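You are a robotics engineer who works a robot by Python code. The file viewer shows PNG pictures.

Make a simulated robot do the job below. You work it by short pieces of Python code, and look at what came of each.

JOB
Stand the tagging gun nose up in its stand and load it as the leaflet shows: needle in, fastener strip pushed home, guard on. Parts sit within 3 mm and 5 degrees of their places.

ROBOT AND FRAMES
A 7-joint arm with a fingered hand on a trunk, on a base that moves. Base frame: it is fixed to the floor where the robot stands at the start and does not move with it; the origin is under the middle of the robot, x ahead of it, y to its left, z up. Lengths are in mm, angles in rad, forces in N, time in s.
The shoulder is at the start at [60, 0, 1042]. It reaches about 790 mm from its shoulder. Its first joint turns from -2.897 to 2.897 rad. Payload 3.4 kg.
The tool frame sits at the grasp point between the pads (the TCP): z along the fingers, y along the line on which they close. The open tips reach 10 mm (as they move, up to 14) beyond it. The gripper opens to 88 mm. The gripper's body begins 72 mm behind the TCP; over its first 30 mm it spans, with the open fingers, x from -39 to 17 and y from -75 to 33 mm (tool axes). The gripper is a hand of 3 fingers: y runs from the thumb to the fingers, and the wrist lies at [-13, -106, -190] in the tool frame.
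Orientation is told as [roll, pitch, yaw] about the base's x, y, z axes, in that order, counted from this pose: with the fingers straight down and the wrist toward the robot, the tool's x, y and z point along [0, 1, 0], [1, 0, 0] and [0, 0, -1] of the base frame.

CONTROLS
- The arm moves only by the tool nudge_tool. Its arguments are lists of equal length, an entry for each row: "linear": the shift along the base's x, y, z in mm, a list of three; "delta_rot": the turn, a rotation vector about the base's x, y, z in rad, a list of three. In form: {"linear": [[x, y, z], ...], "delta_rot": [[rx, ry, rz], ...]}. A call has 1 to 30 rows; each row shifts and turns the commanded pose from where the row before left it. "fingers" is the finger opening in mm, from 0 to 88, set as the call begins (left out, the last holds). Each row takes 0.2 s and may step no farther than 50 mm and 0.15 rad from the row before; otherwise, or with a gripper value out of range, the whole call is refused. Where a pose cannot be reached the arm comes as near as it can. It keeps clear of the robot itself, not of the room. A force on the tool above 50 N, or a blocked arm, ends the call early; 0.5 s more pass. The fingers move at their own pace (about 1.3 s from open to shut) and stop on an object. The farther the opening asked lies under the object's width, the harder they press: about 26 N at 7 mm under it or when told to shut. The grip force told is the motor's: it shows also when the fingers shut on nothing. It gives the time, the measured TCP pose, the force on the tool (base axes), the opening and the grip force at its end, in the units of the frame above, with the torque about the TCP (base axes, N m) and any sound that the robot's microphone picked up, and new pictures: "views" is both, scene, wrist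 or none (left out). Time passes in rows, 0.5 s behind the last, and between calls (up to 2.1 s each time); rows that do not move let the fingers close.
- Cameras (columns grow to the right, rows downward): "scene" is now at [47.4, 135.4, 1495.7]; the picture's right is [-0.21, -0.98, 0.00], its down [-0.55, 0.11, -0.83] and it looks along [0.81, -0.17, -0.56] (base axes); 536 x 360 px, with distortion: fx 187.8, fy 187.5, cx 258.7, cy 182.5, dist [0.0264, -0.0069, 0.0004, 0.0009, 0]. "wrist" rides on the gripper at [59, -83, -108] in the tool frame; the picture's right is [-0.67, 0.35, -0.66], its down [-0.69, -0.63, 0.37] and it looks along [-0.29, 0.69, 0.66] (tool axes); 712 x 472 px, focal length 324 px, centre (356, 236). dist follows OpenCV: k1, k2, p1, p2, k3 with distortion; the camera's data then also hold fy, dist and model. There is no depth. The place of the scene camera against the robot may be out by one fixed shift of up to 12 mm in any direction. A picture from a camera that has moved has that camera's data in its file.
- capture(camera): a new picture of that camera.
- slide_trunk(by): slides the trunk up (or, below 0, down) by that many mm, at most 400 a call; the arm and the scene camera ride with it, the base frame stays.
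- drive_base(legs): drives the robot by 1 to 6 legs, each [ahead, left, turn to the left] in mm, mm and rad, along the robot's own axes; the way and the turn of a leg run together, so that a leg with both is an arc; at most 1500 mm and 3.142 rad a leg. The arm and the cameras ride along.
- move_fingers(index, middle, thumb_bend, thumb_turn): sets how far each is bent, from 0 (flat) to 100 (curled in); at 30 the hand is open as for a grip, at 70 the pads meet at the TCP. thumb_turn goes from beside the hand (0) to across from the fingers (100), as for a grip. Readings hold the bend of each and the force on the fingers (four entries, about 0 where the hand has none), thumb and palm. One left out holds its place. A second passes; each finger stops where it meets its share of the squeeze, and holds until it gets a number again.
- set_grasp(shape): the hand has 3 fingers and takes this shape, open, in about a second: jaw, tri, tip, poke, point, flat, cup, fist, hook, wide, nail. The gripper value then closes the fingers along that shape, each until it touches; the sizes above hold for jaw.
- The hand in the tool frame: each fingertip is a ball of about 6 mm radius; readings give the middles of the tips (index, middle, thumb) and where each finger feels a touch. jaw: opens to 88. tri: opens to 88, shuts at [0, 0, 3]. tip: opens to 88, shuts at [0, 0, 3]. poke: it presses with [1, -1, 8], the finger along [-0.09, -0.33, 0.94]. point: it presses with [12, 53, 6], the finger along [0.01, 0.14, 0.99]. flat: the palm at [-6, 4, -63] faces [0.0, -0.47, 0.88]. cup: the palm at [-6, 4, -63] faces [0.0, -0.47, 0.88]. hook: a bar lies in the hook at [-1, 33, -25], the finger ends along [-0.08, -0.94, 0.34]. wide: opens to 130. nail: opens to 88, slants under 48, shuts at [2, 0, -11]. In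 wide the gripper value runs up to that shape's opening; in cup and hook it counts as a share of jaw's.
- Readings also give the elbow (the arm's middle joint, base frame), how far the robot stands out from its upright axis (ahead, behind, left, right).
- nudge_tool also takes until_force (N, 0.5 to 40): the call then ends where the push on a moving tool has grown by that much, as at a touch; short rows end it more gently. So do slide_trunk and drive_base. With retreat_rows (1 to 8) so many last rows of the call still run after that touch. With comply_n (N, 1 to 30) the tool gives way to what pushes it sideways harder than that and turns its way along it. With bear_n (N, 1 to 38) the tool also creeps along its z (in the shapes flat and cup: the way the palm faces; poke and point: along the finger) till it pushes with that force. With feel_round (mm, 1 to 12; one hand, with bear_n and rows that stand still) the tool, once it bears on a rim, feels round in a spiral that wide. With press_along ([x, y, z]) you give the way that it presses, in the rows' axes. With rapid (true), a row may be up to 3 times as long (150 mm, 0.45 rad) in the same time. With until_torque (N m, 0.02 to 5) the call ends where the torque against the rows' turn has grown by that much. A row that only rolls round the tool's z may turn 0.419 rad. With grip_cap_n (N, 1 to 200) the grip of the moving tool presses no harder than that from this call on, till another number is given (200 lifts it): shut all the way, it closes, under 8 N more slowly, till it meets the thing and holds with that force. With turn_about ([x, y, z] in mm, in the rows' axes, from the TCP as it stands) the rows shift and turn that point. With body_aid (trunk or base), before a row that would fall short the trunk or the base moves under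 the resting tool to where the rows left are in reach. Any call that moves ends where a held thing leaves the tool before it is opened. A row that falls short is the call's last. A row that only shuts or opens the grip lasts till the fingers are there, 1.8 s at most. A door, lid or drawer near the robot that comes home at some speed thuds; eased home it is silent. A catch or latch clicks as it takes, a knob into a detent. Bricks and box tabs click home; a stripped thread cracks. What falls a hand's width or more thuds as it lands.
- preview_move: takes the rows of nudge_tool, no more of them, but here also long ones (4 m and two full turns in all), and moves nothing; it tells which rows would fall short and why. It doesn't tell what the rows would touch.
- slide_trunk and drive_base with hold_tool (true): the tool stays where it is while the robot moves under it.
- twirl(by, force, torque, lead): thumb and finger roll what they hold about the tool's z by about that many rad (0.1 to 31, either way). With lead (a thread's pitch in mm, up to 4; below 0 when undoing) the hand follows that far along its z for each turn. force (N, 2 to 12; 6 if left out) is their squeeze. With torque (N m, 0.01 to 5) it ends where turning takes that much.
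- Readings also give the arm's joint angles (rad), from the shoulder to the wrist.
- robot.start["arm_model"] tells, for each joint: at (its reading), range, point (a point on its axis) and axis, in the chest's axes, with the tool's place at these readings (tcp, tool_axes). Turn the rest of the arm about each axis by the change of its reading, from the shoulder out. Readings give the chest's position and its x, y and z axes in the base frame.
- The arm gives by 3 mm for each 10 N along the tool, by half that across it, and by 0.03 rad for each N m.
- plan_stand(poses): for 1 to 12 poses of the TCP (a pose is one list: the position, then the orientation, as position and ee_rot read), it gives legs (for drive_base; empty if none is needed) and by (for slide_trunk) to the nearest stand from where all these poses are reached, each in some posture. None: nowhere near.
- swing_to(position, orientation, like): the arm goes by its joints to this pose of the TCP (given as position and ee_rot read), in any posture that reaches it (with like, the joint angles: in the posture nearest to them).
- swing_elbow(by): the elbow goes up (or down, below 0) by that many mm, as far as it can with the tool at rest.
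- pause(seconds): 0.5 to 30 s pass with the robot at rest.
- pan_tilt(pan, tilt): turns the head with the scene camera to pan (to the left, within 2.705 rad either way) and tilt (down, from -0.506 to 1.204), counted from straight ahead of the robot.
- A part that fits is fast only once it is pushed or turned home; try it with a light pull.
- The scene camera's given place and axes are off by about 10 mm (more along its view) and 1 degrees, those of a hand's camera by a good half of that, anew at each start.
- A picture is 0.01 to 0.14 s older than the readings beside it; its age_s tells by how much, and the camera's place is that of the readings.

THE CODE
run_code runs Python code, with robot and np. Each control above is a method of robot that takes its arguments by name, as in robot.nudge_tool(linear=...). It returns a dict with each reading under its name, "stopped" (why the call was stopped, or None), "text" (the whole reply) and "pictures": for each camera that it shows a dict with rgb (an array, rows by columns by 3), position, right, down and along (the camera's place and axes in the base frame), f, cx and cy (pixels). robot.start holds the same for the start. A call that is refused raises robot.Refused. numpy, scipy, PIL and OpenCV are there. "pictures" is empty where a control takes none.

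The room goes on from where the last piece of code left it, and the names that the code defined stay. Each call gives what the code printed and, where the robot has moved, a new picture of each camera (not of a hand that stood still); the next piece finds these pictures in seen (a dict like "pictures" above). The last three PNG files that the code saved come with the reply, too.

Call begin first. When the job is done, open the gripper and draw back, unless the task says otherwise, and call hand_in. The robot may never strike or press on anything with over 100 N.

Request:
begin()

```text
The code runs in /workdir/runs/start0.
time: 0.0
position: [247.6, -293.6, 1130.6]
ee_rot: [0.001, 0.0, 0.0]
ft_force: [-0.2, 0.7, -0.1]
moment: [-0.03, 0.02, -0.03]
gripper_width: 87.3
grip_force: 0.1
shape: jaw
bend: [30.0, 30.0, 30.0, 97.0]
finger forces: [0.0, 0.1, 0.0, 0.0, 0.1, 0.0]
fingertips: [[5.2, 48.6, 1.7], [-8.9, 49.7, 2.5], [0.5, -50.2, 0.9]]
joint angles: [0.115, -0.246, -1.019, 1.738, 0.391, 1.271, -1.216]
elbow: [12.1, -23.7, 1299.5]
trunk travel left (down, up): [-515.0, 75.0]
robot x, y, heading: [3.4, -0.8, -0.001]
stands out: [311.0, 245.0, 239.0, 351.0]
chest position: [-0.1, -0.1, 1041.4]
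chest axes: [[1.0, 0.0, 0.0009], [0.0, 1.0, -0.0001], [-0.0009, 0.0001, 1.0]]
head pan, tilt: [-0.208, 0.593]
at 0 s; pictures: scene, wrist
```

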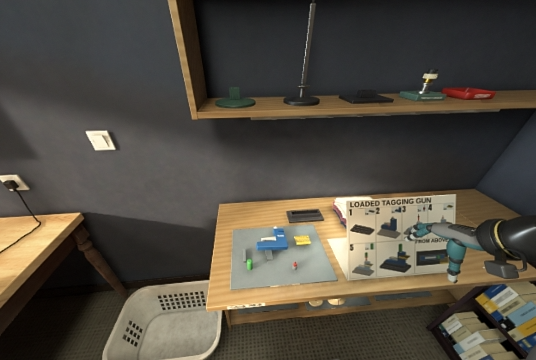

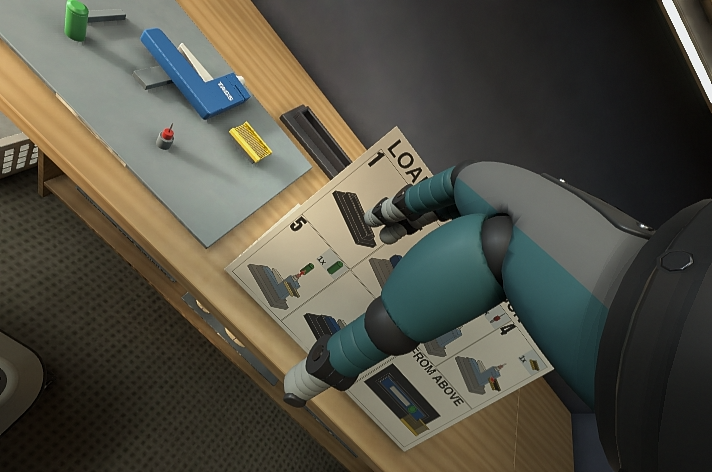

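```python
import numpy as np, cv2
from PIL import Image
print({k:(v if k!='pictures' else None) for k,v in robot.start.items() if k!='text'})
for k,p in robot.start['pictures'].items():
    print(k,{a:b for a,b in p.items() if a!='rgb'})
def save(img,name,crop=None,s=1):
    im=Image.fromarray(img)
    if crop: im=im.crop(crop)
    if s!=1: im=im.resize((int(im.width*s),int(im.height*s)),Image.LANCZOS)
    im.save(name)
save(robot.start['pictures']['scene']['rgb'],'a.png',(200,170,480,310),4)
save(robot.start['pictures']['wrist']['rgb'],'b.png',(0,0,400,260),3)
```

```text
{'stopped': None, 'time': 0.0, 'position': [247.6, -293.6, 1130.6], 'ee_rot': [0.001, 0.0, 0.0], 'ft_force': [-0.2, 0.7, -0.1], 'moment': [-0.03, 0.02, -0.03], 'gripper_width': 87.3, 'grip_force': 0.1, 'shape': 'jaw', 'bend': [30.0, 30.0, 30.0, 97.0], 'finger forces': [0.0, 0.1, 0.0, 0.0, 0.1, 0.0], 'fingertips': [[5.2, 48.6, 1.7], [-8.9, 49.7, 2.5], [0.5, -50.2, 0.9]], 'joint angles': [0.115, -0.246, -1.019, 1.738, 0.391, 1.271, -1.216], 'elbow': [12.1, -23.7, 1299.5], 'trunk travel left (down, up)': [-515.0, 75.0], 'robot x, y, heading': [3.4, -0.8, -0.001], 'stands out': [311.0, 245.0, 239.0, 351.0], 'chest position': [-0.1, -0.1, 1041.4], 'chest axes': [[1.0, 0.0, 0.0009], [0.0, 1.0, -0.0001], [-0.0009, 0.0001, 1.0]], 'head pan, tilt': [-0.208, 0.593], 'pictures': None, 'arm_model': {'at': [0.11432, -0.24574, -1.01927, 1.73835, 0.39113, 1.27147, -1.21649], 'range': [[-2.86234, 2.86234], [-1.46608, 2.05949], [-2.56563, 2.56563], [0.03491, 2.56563], [-2.86234, 2.86234], [-2.00713, 2.00713], [-3.00197, 3.00197]], 'point': [[60.8, -0.1, -153.2], [60.9, -0.1, 0.3], [42.1, 2.0, 76.1], [12.1, -23.9, 257.3], [50.3, -117.2, 287.1], [143.7, -306.5, 279.4], [185.8, -306.5, 223.4]], 'axis': [[-0.0009, 0.0001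, -1.0], [0.1141, 0.9935, 0.0], [-0.2409, 0.0276, 0.9702], [0.8807, 0.4263, 0.2065], [0.4423, -0.8961, -0.0366], [0.7496, 0.347, 0.5637], [0.601, 0.0002, -0.7993]], 'slides': [False, False, False, False, False, False, False], 'tcp': [249.4, -293.8, 89.5], 'tool_axes': [[-0.0002, 1.0, 0.0001], [1.0, 0.0002, -0.0011], [-0.0011, 0.0001, -1.0]]}}
scene {'position': array([  47.4,  135.4, 1495.7]), 'right': array([-0.2054, -0.9787,  0.    ]), 'down': array([-0.5463,  0.1147, -0.8297]), 'along': array([ 0.812 , -0.1704, -0.5582]), 'f': 187.8, 'cx': 258.7, 'cy': 182.5, 'fy': 187.5, 'dist': array([ 0.0264, -0.0069,  0.0004,  0.0009,  0.    ]), 'model': 'radial', 'age_s': 0.029}
wrist {'position': array([ 164.1, -234.7, 1239.1]), 'right': array([ 0.3503, -0.6683,  0.6563]), 'down': array([-0.6285, -0.6872, -0.3643]), 'along': array([ 0.6944, -0.285 , -0.6607]), 'f': 324.1, 'cx': 356.0, 'cy': 236.0, 'age_s': 0.031}
at 0 s; pictures: a.png, b.png
```

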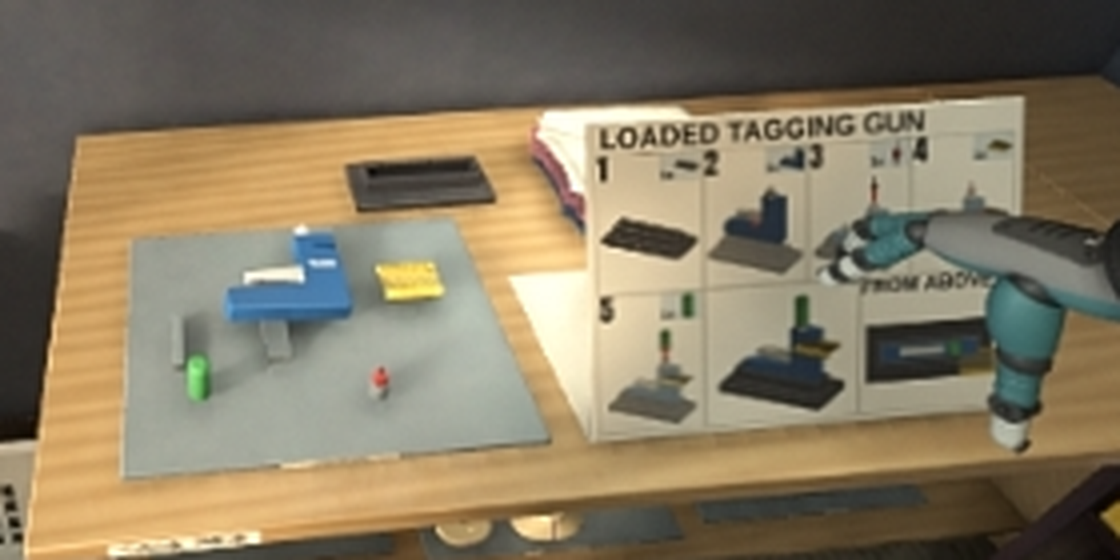

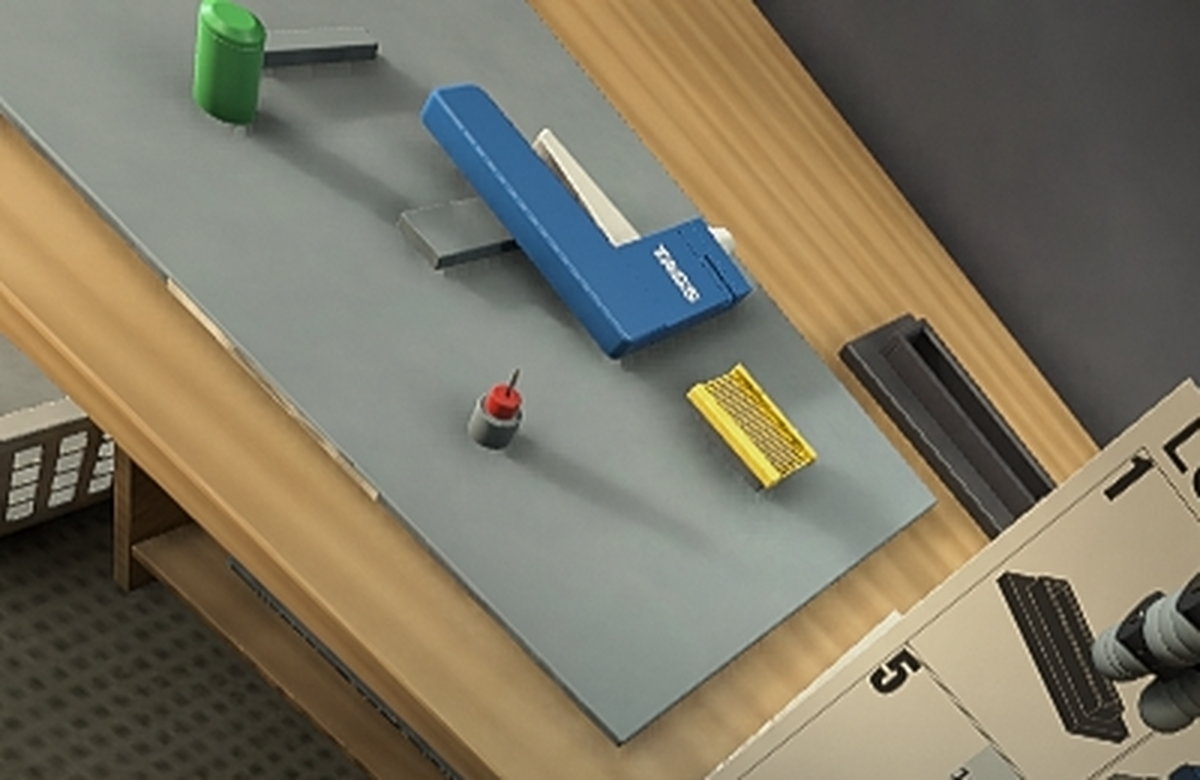

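```python
from scipy.spatial.transform import Rotation as Rot
R0=np.array([[0,1,0],[1,0,0],[0,0,-1.]]).T
def Rof(e): return Rot.from_euler('xyz',e).as_matrix()@R0
def eof(R): return Rot.from_matrix(R@R0.T).as_euler('xyz')
def ray(p,u,v):
    x=(u-p['cx'])/p['f']; y=(v-p['cy'])/p.get('fy',p['f'])
    if 'dist' in p and p['dist'] is not None:
        K=np.array([[p['f'],0,p['cx']],[0,p.get('fy',p['f']),p['cy']],[0,0,1]])
        x,y=cv2.undistortPoints(np.array([[[u,v]]],float),K,np.array(p['dist']))[0,0]
    d=p['along']+x*p['right']+y*p['down']
    return np.array(p['position'],float),d/np.linalg.norm(d)
def onz(p,u,v,z):
    o,d=ray(p,u,v); return o+d*(z-o[2])/d[2]
def tri(obs):
    A=np.zeros((3,3));b=np.zeros(3);rs=[]
    for p,u,v in obs:
        o,d=ray(p,u,v);M=np.eye(3)-np.outer(d,d);A+=M;b+=M@o;rs.append((o,M))
    X=np.linalg.solve(A,b)
    return X,[round(float(np.linalg.norm(M@(X-o))),1) for o,M in rs]
def proj(p,X):
    X=np.atleast_2d(X)-p['position']
    c=np.stack([X@p['right'],X@p['down'],X@p['along']],1)
    if 'dist' in p:
        K=np.array([[p['f'],0,p['cx']],[0,p.get('fy',p['f']),p['cy']],[0,0,1]])
        return cv2.projectPoints(c,np.zeros(3),np.zeros(3),K,np.array(p['dist']))[0][:,0]
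    return np.stack([p['cx']+p['f']*c[:,0]/c[:,2],p['cy']+p['f']*c[:,1]/c[:,2]],1)
np.set_printoptions(precision=3,suppress=True,linewidth=150)
S=robot.start['pictures']['scene'];W=robot.start['pictures']['wrist']
for n,a,b in [('matFR',(550,441),(620,742)),('matBR',(455,221),(934,503)),('needle',(380,376),(504,398)),('guard',(198,362),(232,20)),('nose',(302,230),(724,238)),('leafBL',(592,440),(675,810)),('leafTL',(586,124),(1190,380)),('standFL',(357,210),(840,355))]:
    print(n,tri([(S,200+a[0]/4,170+a[1]/4),(W,b[0]/3,b[1]/3)]))
print('leafTR',tri([(S,200+1024/4,170+97/4),(W,553,370)]))
print('leafBR',tri([(S,455,272),(W,405,450)]))
```

```text
matFR (array([ 376.438, -233.428,  802.466]), [14.6, 14.6])
matBR (array([ 624.539, -259.239,  826.122]), [11.6, 11.6])
needle (array([451.395, -93.176, 832.305]), [13.7, 13.7])
guard (array([490.851,  78.575, 844.95 ]), [11.4, 11.4])
nose (array([643.617, -72.818, 831.665]), [11.7, 11.7])
leafBL (array([ 369.061, -271.931,  802.414]), [14.0, 14.0])
leafTL (array([ 493.258, -278.722, 1074.131]), [7.5, 7.5])
standFL (array([ 679.459, -156.005,  808.573]), [10.0, 10.0])
leafTR (array([ 448.015, -674.56 , 1063.139]), [10.4, 10.4])
leafBR (array([ 257.865, -500.326,  970.974]), [17.2, 17.2])
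at 0 s; pictures: none, as the robot has not moved
```

```python
last=dict(robot.start)
LOG=[]
def upd(r):
    global last
    last=r
    return r
def pose(): return np.array(last['position'],float),Rof(last['ee_rot'])
def brief(r=None):
    r=r or last
    print('t',r.get('time'),'pos',r['position'],'rot',r['ee_rot'],'F',r['ft_force'],'M',r['moment'],'w',r['gripper_width'],'g',r['grip_force'],'stop',r['stopped'])
def rows_to(p,R,step=40,rstep=0.12,p0=None,Rs=None):
    a,Ra=pose()
    if p0 is not None: a=p0
    if Rs is not None: Ra=Rs
    d=np.array(p,float)-a
    rv=Rot.from_matrix(R@Ra.T).as_rotvec() if R is not None else np.zeros(3)
    n=int(max(1,np.ceil(np.linalg.norm(d)/step),np.ceil(np.linalg.norm(rv)/rstep)))
    return [list(map(float,d/n))]*n,[list(map(float,rv/n))]*n
def move(p,R=None,step=40,rstep=0.12,quiet=False,**kw):
    L,D=rows_to(p,R,step,rstep)
    while L:
        r=upd(robot.nudge_tool(linear=L[:30],delta_rot=D[:30],**kw))
        L,D=L[30:],D[30:]
        if r['stopped']: break
    if not quiet: brief()
    return r
def prev(p,R=None):
    L,D=rows_to(p,R,50,0.15)
    if len(L)>30: L,D=rows_to(p,R,200,0.5)
    r=robot.preview_move(linear=L,delta_rot=D); print(r['text'])
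PICS={}
def snap(name,cam='wrist'):
    r=robot.capture(camera=cam)
    p=r['pictures'][cam]; p=dict(p)
    p['tp'],p['tR']=pose(); p['read']={k:v for k,v in last.items() if k not in('pictures','text')}
    PICS[name]=p
    return p
prev([230,-560,1100],R0)
r=move([230,-560,1100],R0)
print(r['text'])
p=snap('leaf1'); print({k:v for k,v in p.items() if k not in('rgb','read')})
```

```text
would fall short: row 5, 6 (row 5: the arm is stretched; short by 17.0 mm and 0.0 rad; no clear posture reaches the last pose from here; it does with the base 0.0 mm ahead and -200.0 to the left; it does with the tool turned by [-0.524, 0.0, 0.0] rad about the base axes; with body_aid the robot looks for a place from which the rows are in reach)
fingertips at the last pose, as now bent (base frame): [[280.0, -555.0, 1098.0], [281.0, -569.0, 1097.0], [181.0, -560.0, 1099.0]]
t 2.4 pos [233.9, -498.6, 1107.2] rot [0.001, -0.001, 0.0] F [0.1, 0.0, -0.2] M [-0.03, 0.0, 0.01] w 87.4 g 0.0 stop None
time: 2.4
position: [233.9, -498.6, 1107.2]
ee_rot: [0.001, -0.001, 0.0]
ft_force: [0.1, 0.0, -0.2]
moment: [-0.03, 0.0, 0.01]
gripper_width: 87.4
grip_force: 0.0
shape: jaw
bend: [30.0, 30.0, 30.0, 97.0]
finger forces: [0.0, 0.0, 0.0, 0.0, 0.0, 0.1]
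fingertips: [[5.2, 48.6, 1.7], [-8.9, 49.7, 2.5], [0.5, -50.2, 0.9]]
joint angles: [1.295, 0.995, -0.852, 0.311, 1.414, 1.838, -1.33]
elbow: [97.5, -227.5, 1165.5]
out of reach, approached as far as the arm can: row 6 (row 6: the arm is stretched; short by 24.0 mm and 0.0 rad)
joints allow a turn about the tool's z of: [0.0, 0.0]
trunk travel left (down, up): [-515.0, 75.0]
robot x, y, heading: [3.4, -0.8, -0.001]
stands out: [298.0, 245.0, 238.0, 554.0]
chest position: [0.4, -0.2, 1042.0]
chest axes: [[1.0, -0.0001, 0.0007], [0.0001, 1.0, 0.0005], [-0.0007, -0.0005, 1.0]]
head pan, tilt: [-0.208, 0.593]
{'position': array([ 149.3, -438.8, 1214.7]), 'right': array([ 0.347, -0.67 ,  0.656]), 'down': array([-0.628, -0.685, -0.368]), 'along': array([ 0.696, -0.285, -0.659]), 'f': 324.1, 'cx': 356.0, 'cy': 236.0, 'age_s': 0.029, 'tp': array([ 233.9, -498.6, 1107.2]), 'tR': array([[-0.   ,  1.   ,  0.001],
       [ 1.   ,  0.   ,  0.001],
       [ 0.001,  0.001, -1.   ]])}
at 2 s; pictures: scene, wrist
```

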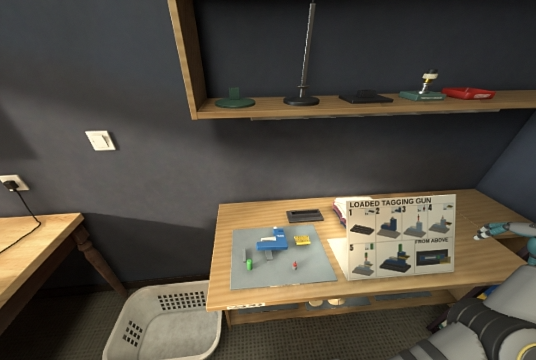

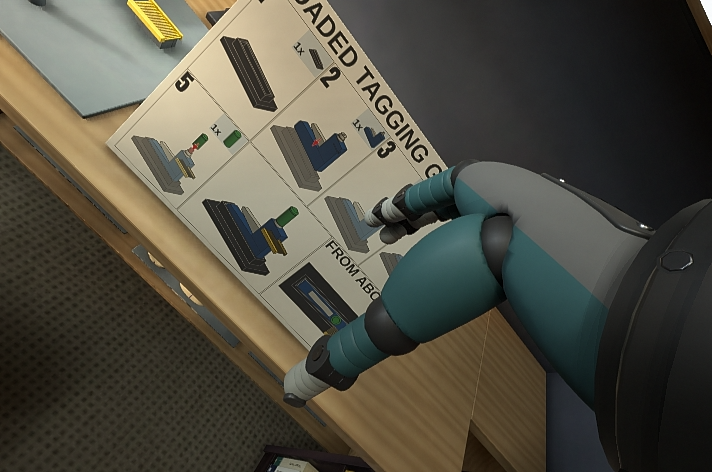

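```python
def virt(p,target,name=None,size=(1200,900),f=1200,up=(0,0,1),ret=False):
    # virtual camera at the same place, looking at target with 'up' upright
    o=np.array(p['position'],float);a=np.array(target,float)-o;a/=np.linalg.norm(a)
    r=np.cross(a,np.array(up,float));r/=np.linalg.norm(r);d=np.cross(a,r)
    uu,vv=np.meshgrid(np.arange(size[0]),np.arange(size[1]))
    D=a+((uu-size[0]/2)/f)[...,None]*r+((vv-size[1]/2)/f)[...,None]*d
    px=proj(p,o+D.reshape(-1,3)*100).reshape(size[1],size[0],2).astype(np.float32)
    im=cv2.remap(p['rgb'],px[...,0],px[...,1],cv2.INTER_CUBIC)
    q=dict(rgb=im,position=o,right=r,down=d,along=a,f=f,cx=size[0]/2,cy=size[1]/2)
    if name: Image.fromarray(im).save(name)
    return q
p=PICS['leaf1']
o,d=ray(p,290,170)
q=virt(p,o+d*300,'a.png',f=1100,size=(1300,1000))
```

```text
at 2 s; pictures: a.png
```

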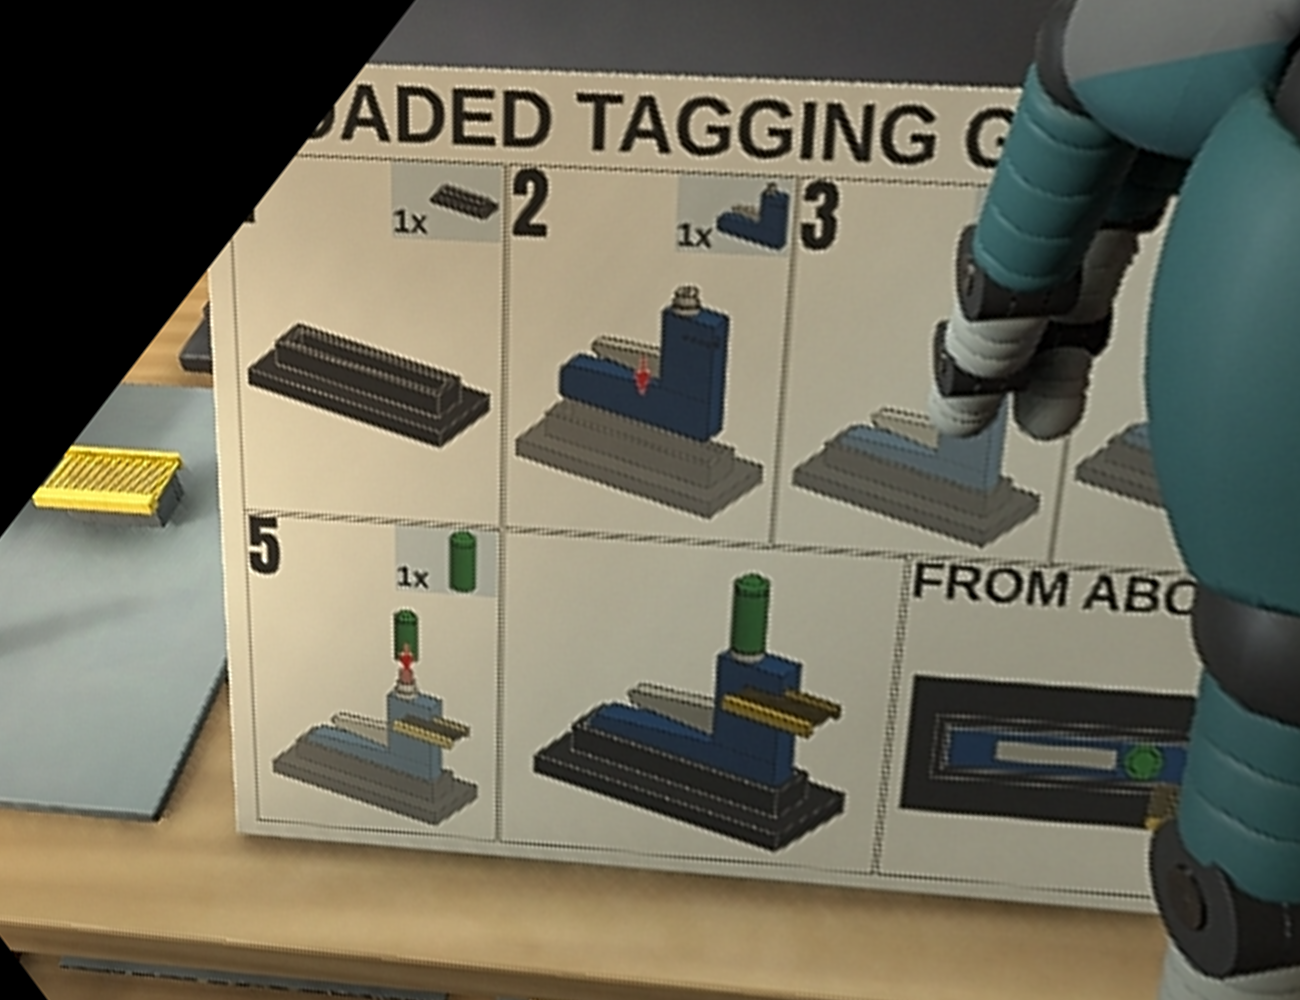

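```python
CP=np.array([59,-83,-108.])
def Rz(a): return Rot.from_rotvec([0,0,a]).as_matrix()
def Ry(a): return Rot.from_rotvec([0,a,0]).as_matrix()
def Rx(a): return Rot.from_rotvec([a,0,0]).as_matrix()
R=Rz(-0.6)@Ry(-0.3)@R0
cam=np.array([210,-470,1130.])
t=cam-R@CP
print(t)
prev(t,R)
```

```text
[ 268.471 -581.488 1051.352]
every row is in reach
fingertips at the last pose, as now bent (base frame): [[311.0, -604.0, 1063.0], [305.0, -616.0, 1062.0], [230.0, -554.0, 1035.0]]
at 2 s; pictures: scene, wrist
```

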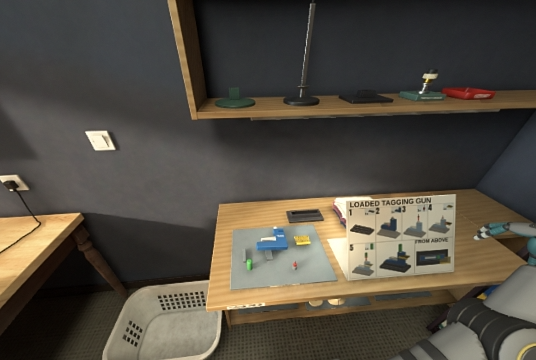

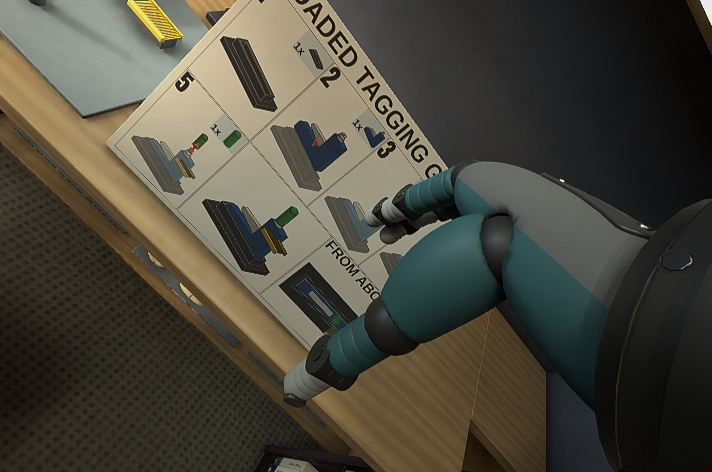

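```python
PICS['start']=dict(W,tp=np.array(robot.start['position']),tR=Rof(robot.start['ee_rot']))
print('BL',tri([(W,225,270),(PICS['leaf1'],106,144)]))
print('matFR',tri([(W,620/3,742/3),(PICS['leaf1'],83,116)]))
move(t,R)
p=snap('leaf2')
q=virt(p,[390,-540,930],'a.png',f=1000,size=(1300,1100))
```

```text
BL (array([ 383.586, -273.898,  804.872]), [0.2, 0.2])
matFR (array([ 391.986, -235.214,  804.336]), [0.2, 0.2])
t 4.3 pos [269.9, -579.7, 1049.6] rot [0.003, -0.302, -0.601] F [0.8, -0.7, -0.5] M [0.0, 0.02, -0.04] w 87.4 g 0.1 stop None
at 4 s; pictures: scene, wrist, a.png
```

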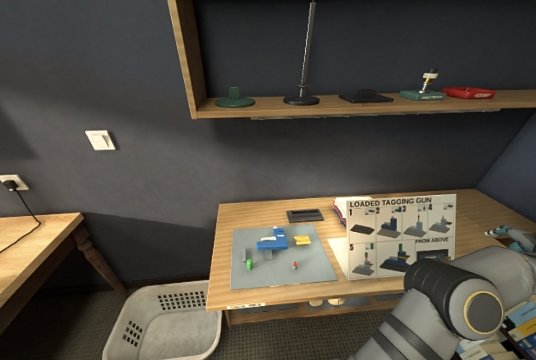

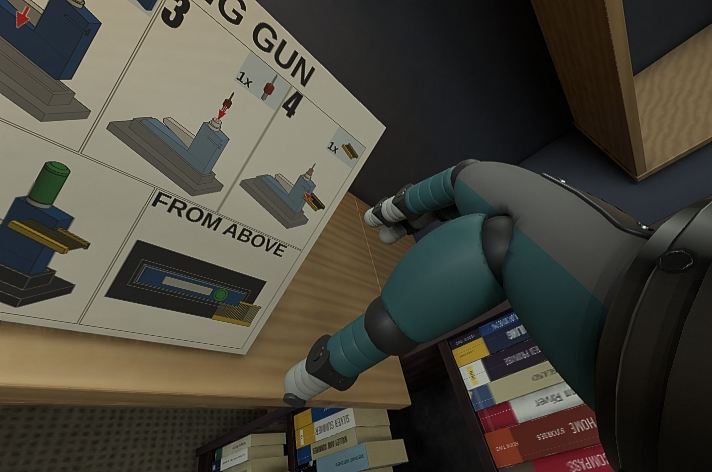

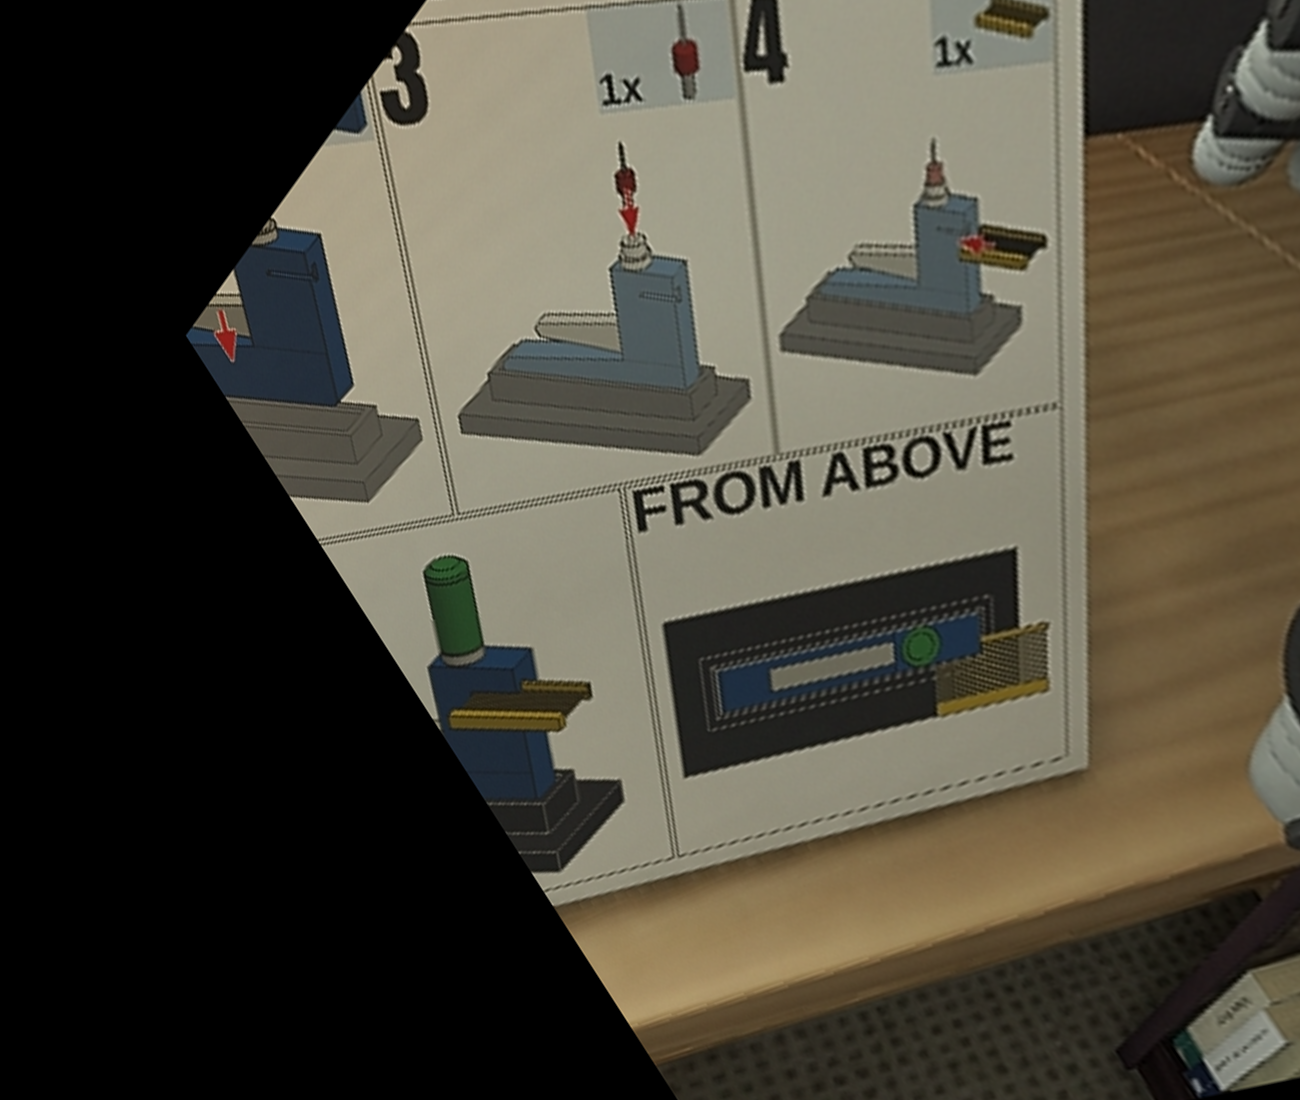

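```python
print('TR',tri([(W,553,370),(PICS['leaf2'],386,127)]))
print('BR',tri([(W,405,450),(PICS['leaf2'],246,354)]))
R=Rz(-0.75)@Ry(-0.3)@R0
cam=np.array([285,-545,1050.])
t=cam-R@CP
print(t)
prev(t,R)
```

```text
TR (array([ 442.65 , -663.507, 1068.034]), [9.9, 9.9])
BR (array([ 352.18 , -714.667,  780.085]), [2.0, 2.0])
[ 326.154 -663.974  971.352]
would fall short: row 3 (row 3: the arm is stretched; short by 27.0 mm and 0.035 rad; no clear posture reaches the last pose from here; it does with the base 0.0 mm ahead and -100.0 to the left; it does with the tool turned by [-0.506, -0.035, -0.105] rad about the base axes; with body_aid the robot looks for a place from which the rows are in reach)
fingertips at the last pose, as now bent (base frame): [[364.0, -694.0, 985.0], [356.0, -705.0, 984.0], [291.0, -633.0, 957.0]]
at 4 s; pictures: scene, wrist
```

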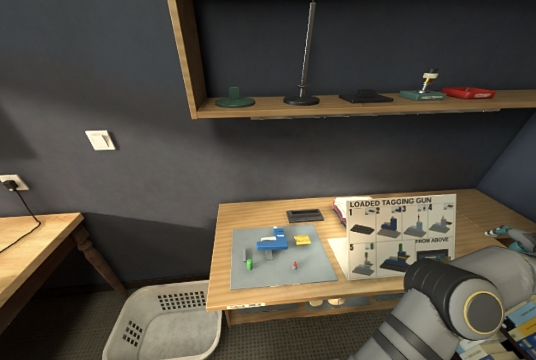

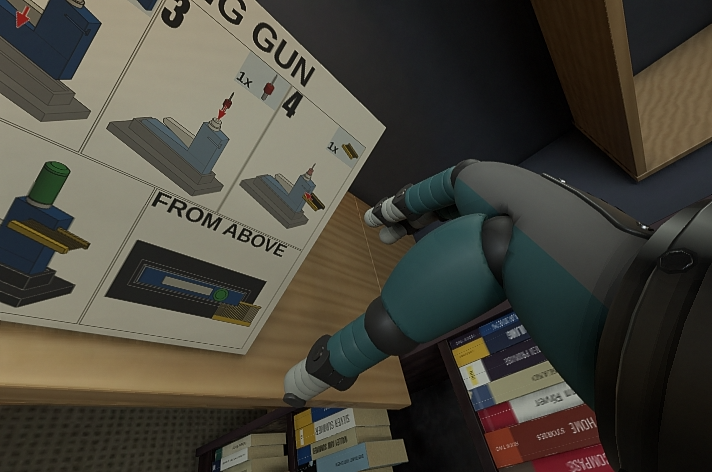

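```python
R=Rz(-0.65)@Ry(-0.3)@R0
cam=np.array([270,-525,1050.])
t=cam-R@CP
prev(t,R)
move(t,R)
p=snap('leaf3')
save(p['rgb'],'a.png',(0,0,400,400),3)
```

```text
every row is in reach
fingertips at the last pose, as now bent (base frame): [[363.0, -665.0, 985.0], [356.0, -677.0, 984.0], [285.0, -612.0, 957.0]]
t 5.8 pos [323.8, -638.9, 971.3] rot [-0.007, -0.3, -0.649] F [0.1, -0.1, -0.9] M [-0.03, 0.01, 0.0] w 87.4 g 0.0 stop None
at 6 s; pictures: scene, wrist, a.png
```

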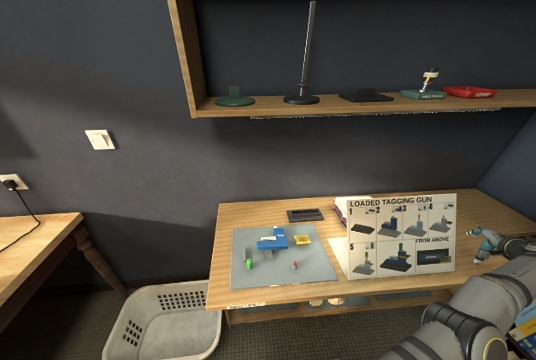

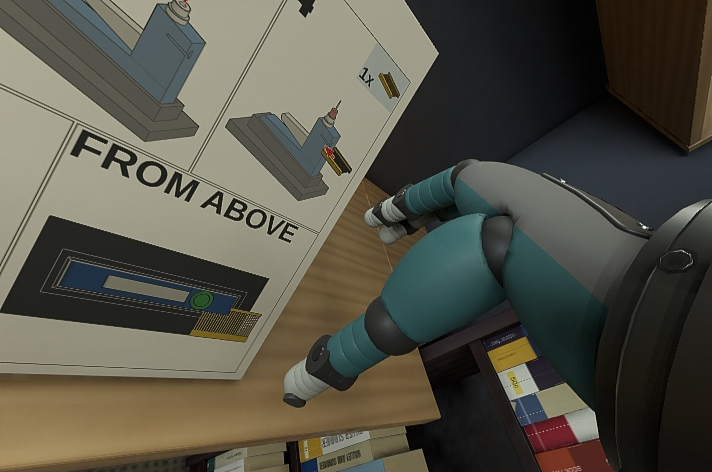

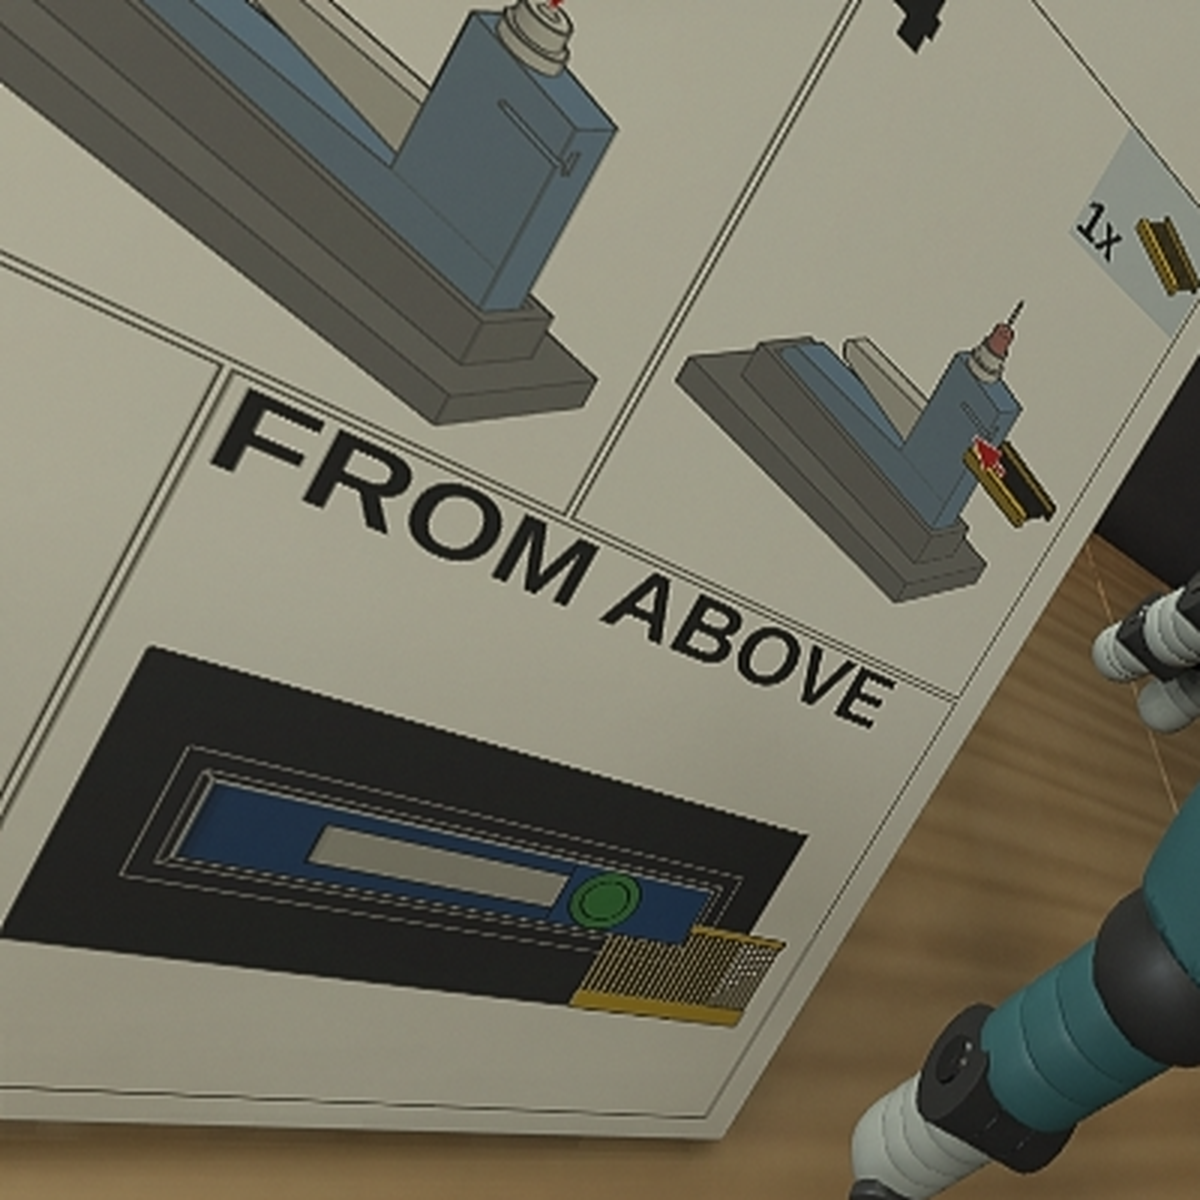

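```python
BR,e=tri([(PICS['leaf3'],241,379),(PICS['leaf2'],246,354)]);print(BR,e)
TR,e=tri([(PICS['leaf3'],438,53),(PICS['leaf2'],386,127)]);print(TR,e)
print(tri([(PICS['leaf3'],438,53),(PICS['leaf2'],386,127),(S,456,194.3)]))
BL=np.array([383.586,-273.898,804.872])
def ortho(p,o,ex,ey,w,h,s,name=None):
    uu,vv=np.meshgrid(np.arange(int(w*s))/s,np.arange(int(h*s))/s)
    X=np.array(o,float)+uu[...,None]*np.array(ex,float)+vv[...,None]*np.array(ey,float)
    px=proj(p,X.reshape(-1,3)).reshape(uu.shape+(2,)).astype(np.float32)
    im=cv2.remap(p['rgb'],px[...,0],px[...,1],cv2.INTER_CUBIC)
    if name: Image.fromarray(im).save(name)
    return im
ex=(BR-BL)/np.linalg.norm(BR-BL); ey=BR-TR; H=np.linalg.norm(ey); ey=ey-ex*(ey@ex); ey/=np.linalg.norm(ey)
print(ex,ey,H,np.linalg.norm(BR-BL))
im=ortho(PICS['leaf3'],BR-ex*180-ey*125,ex,ey,190,130,7,'a.png')
im=ortho(PICS['leaf3'],BR-ex*220-ey*260,ex,ey,225,140,6,'b.png')
```

```text
[ 336.824 -690.822  812.788] [0.4, 0.4]
[ 489.195 -711.494 1065.026] [0.2, 0.2]
(array([ 447.949, -678.865, 1068.706]), [6.7, 5.7, 4.7])
[-0.111 -0.994  0.019] [-0.519  0.042 -0.854] 295.41235118620205 419.61319347503473
at 6 s; pictures: a.png, b.png
```

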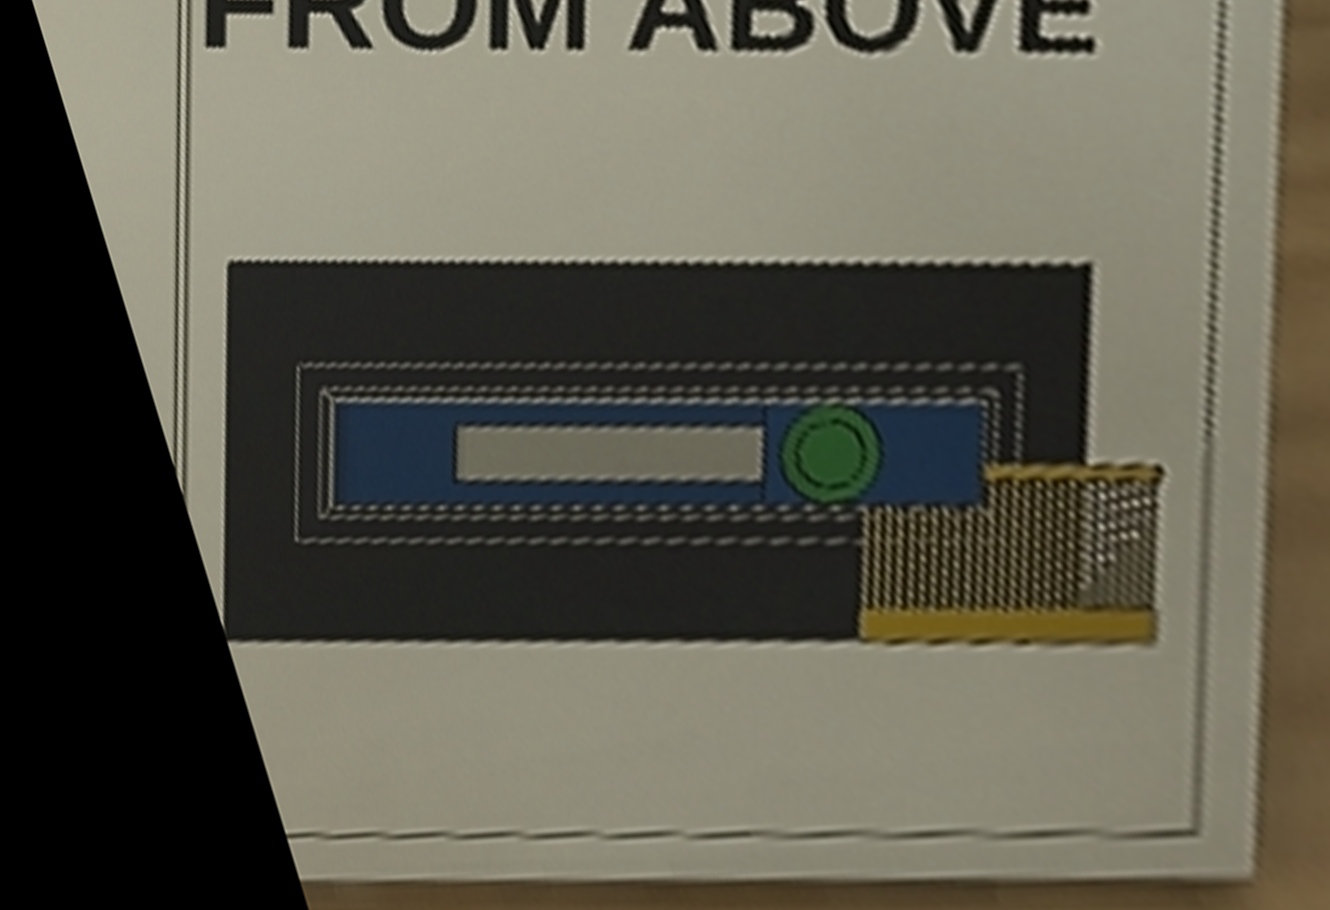

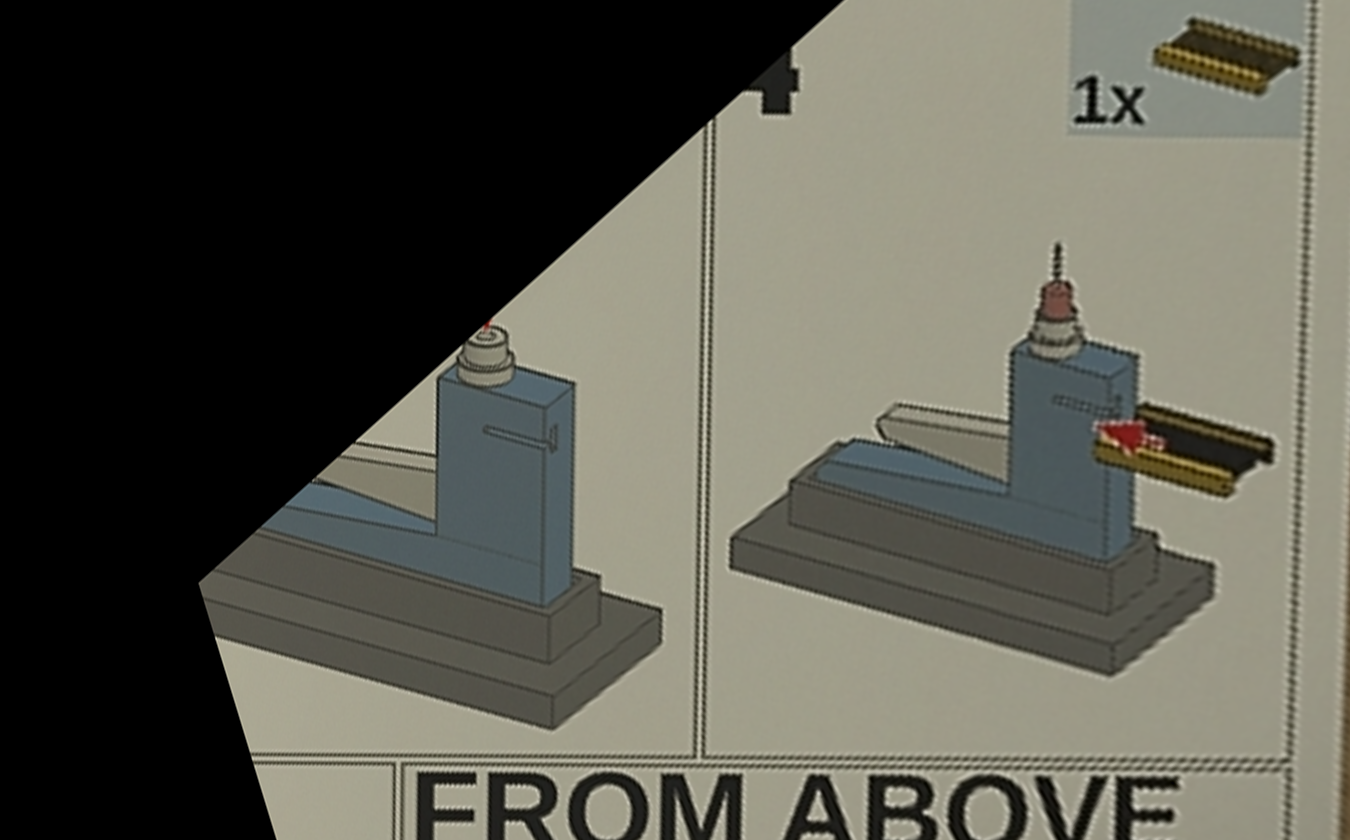

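```python
move([260,-560,1060],Rz(-0.5)@Ry(-0.3)@R0)
move([280,-300,1100],R0)
print(last['joint angles'],last['elbow'])
move([400,-130,1030],R0)
print(last['text'])
p=snap('m1')
```

```text
t 7.3 pos [259.0, -560.7, 1059.2] rot [0.003, -0.299, -0.501] F [-0.7, 0.7, -0.3] M [0.01, 0.0, 0.03] w 87.4 g 0.1 stop None
t 10.1 pos [279.3, -299.6, 1102.1] rot [-0.004, 0.0, 0.005] F [0.6, 1.1, -0.3] M [0.02, 0.0, 0.02] w 87.4 g 0.0 stop None
[0.6, -0.061, -0.593, 1.756, 0.595, 1.236, -1.344] [59.4, -21.1, 1300.9]
t 11.9 pos [400.7, -131.3, 1030.6] rot [0.004, 0.001, -0.006] F [0.7, -0.5, -0.2] M [-0.03, -0.01, 0.05] w 87.4 g 0.1 stop None
time: 11.9
position: [400.7, -131.3, 1030.6]
ee_rot: [0.004, 0.001, -0.006]
ft_force: [0.7, -0.5, -0.2]
moment: [-0.03, -0.01, 0.05]
gripper_width: 87.4
grip_force: 0.1
shape: jaw
bend: [30.0, 30.0, 30.0, 97.0]
finger forces: [0.0, 0.0, 0.0, 0.0, 0.1, 0.0]
fingertips: [[5.2, 48.6, 1.7], [-8.9, 49.7, 2.5], [0.5, -50.2, 0.9]]
joint angles: [0.387, -0.234, -0.147, 2.164, 0.449, 0.689, -0.805]
elbow: [31.8, 6.0, 1298.6]
joints allow a turn about the tool's z of: [3.142, -2.443]
trunk travel left (down, up): [-511.0, 79.0]
robot x, y, heading: [3.4, -0.8, -0.001]
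stands out: [464.0, 245.0, 240.0, 237.0]
chest position: [-1.0, 1.0, 1036.4]
chest axes: [[1.0, 0.0, 0.0006], [0.0, 1.0, -0.0004], [-0.0006, 0.0004, 1.0]]
head pan, tilt: [-0.208, 0.593]
at 12 s; pictures: scene, wrist
```

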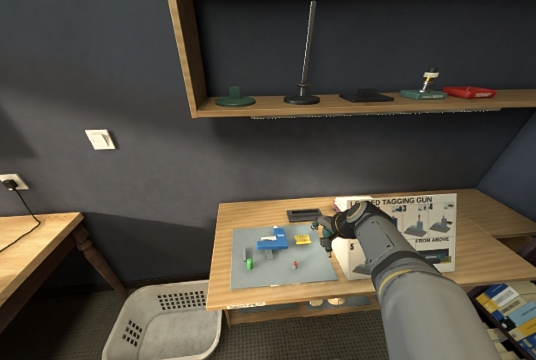

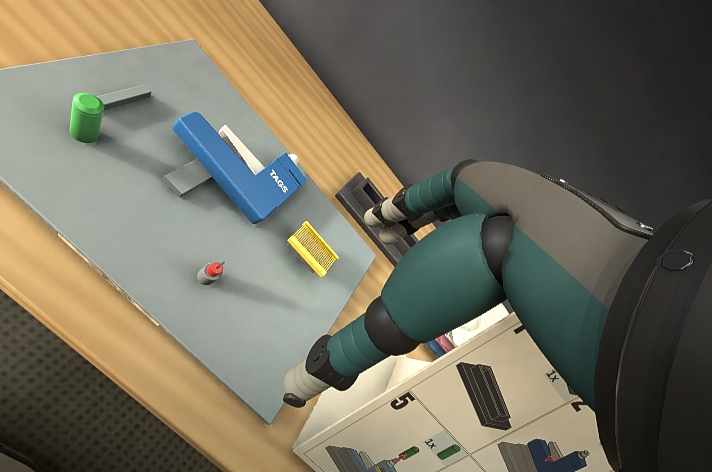

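```python
for n,uv in [('desk back L',(219,204)),('desk back R',(474,189)),('desk front L',(206,309)),('desk front mid',(400,292))]:
    print(n,onz(S,*uv,803))
for uv in [(200,99),(530,90)]:
    o,d=ray(S,*uv); print('shelf back if x=860',o+d*(860-o[0])/d[0])
for uv in [(193,111),(193,119),(400,104),(400,112)]:
    o,d=ray(S,*uv); 
    for z in (1250,1300,1350): print(uv,o+d*(z-o[2])/d[2])
m1=PICS['m1']
for n,uv in [('matBL',(194,40)),('matBR',(375,258)),('matFR',(269,424)),('standFL',(335,195))]:
    print(n,onz(m1,*uv,804))
q=virt(m1,[540,-60,810],'a.png',f=1100,size=(1300,900))
```

```text
desk back L [888.162 187.815 803.   ]
desk back R [  714.361 -1355.431   803.   ]
desk front L [362.168 246.304 803.   ]
desk front mid [ 280.615 -418.56   803.   ]
shelf back if x=860 [ 860.     195.813 1356.914]
shelf back if x=860 [  860.    -1518.67   1331.545]
(193, 111) [1148.089  263.37  1250.   ]
(193, 111) [ 924.099  237.328 1300.   ]
(193, 111) [ 700.108  211.286 1350.   ]
(193, 119) [ 989.331  251.719 1250.   ]
(193, 119) [ 797.648  228.048 1300.   ]
(193, 119) [ 605.965  204.377 1350.   ]
(400, 104) [1053.47  -934.646 1250.   ]
(400, 104) [ 848.734 -716.892 1300.   ]
(400, 104) [ 643.999 -499.137 1350.   ]
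(400, 112) [ 891.92  -782.381 1250.   ]
(400, 112) [ 720.06  -595.612 1300.   ]
(400, 112) [ 548.2   -408.843 1350.   ]
matBL [712.759 128.678 804.   ]
matBR [ 663.872 -265.853  804.   ]
matFR [ 391.716 -232.679  804.   ]
standFL [ 700.121 -153.299  804.   ]
at 12 s; pictures: a.png
```

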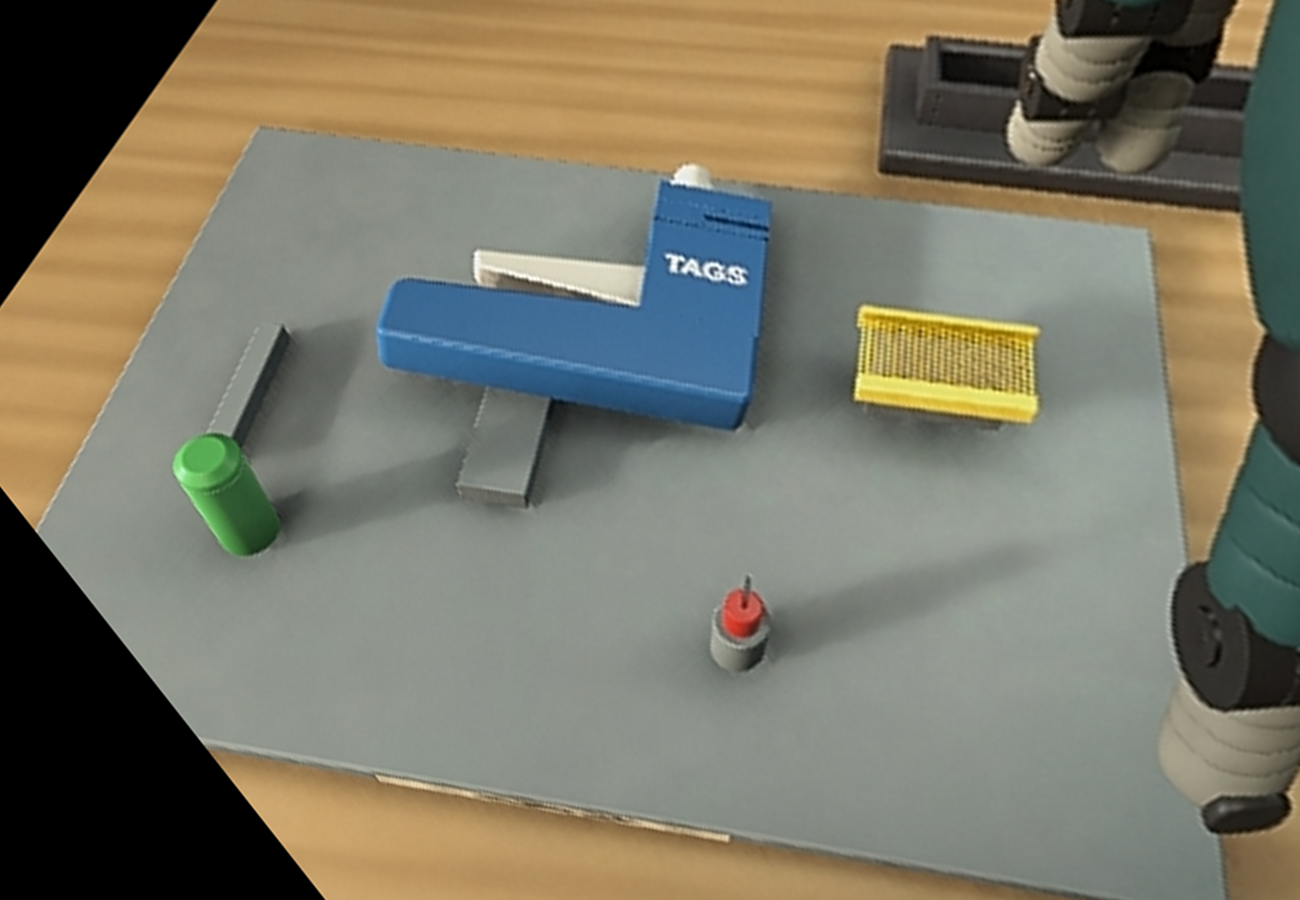

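```python
r=upd(robot.pan_tilt(pan=0.0,tilt=1.2))
p=r['pictures']['scene']; PICS['down']=p
save(p['rgb'],'a.png',None,2.5)
print({k:v for k,v in p.items() if k!='rgb'})
```

```text
{'position': array([   4.8,  158.6, 1436.3]), 'right': array([ 0.002, -1.   ,  0.   ]), 'down': array([-0.932, -0.002, -0.363]), 'along': array([ 0.363,  0.   , -0.932]), 'f': 187.8, 'cx': 258.7, 'cy': 182.5, 'fy': 187.5, 'dist': array([ 0.026, -0.007,  0.   ,  0.001,  0.   ]), 'model': 'radial', 'age_s': 0.027}
at 13 s; pictures: scene, wrist, a.png
```

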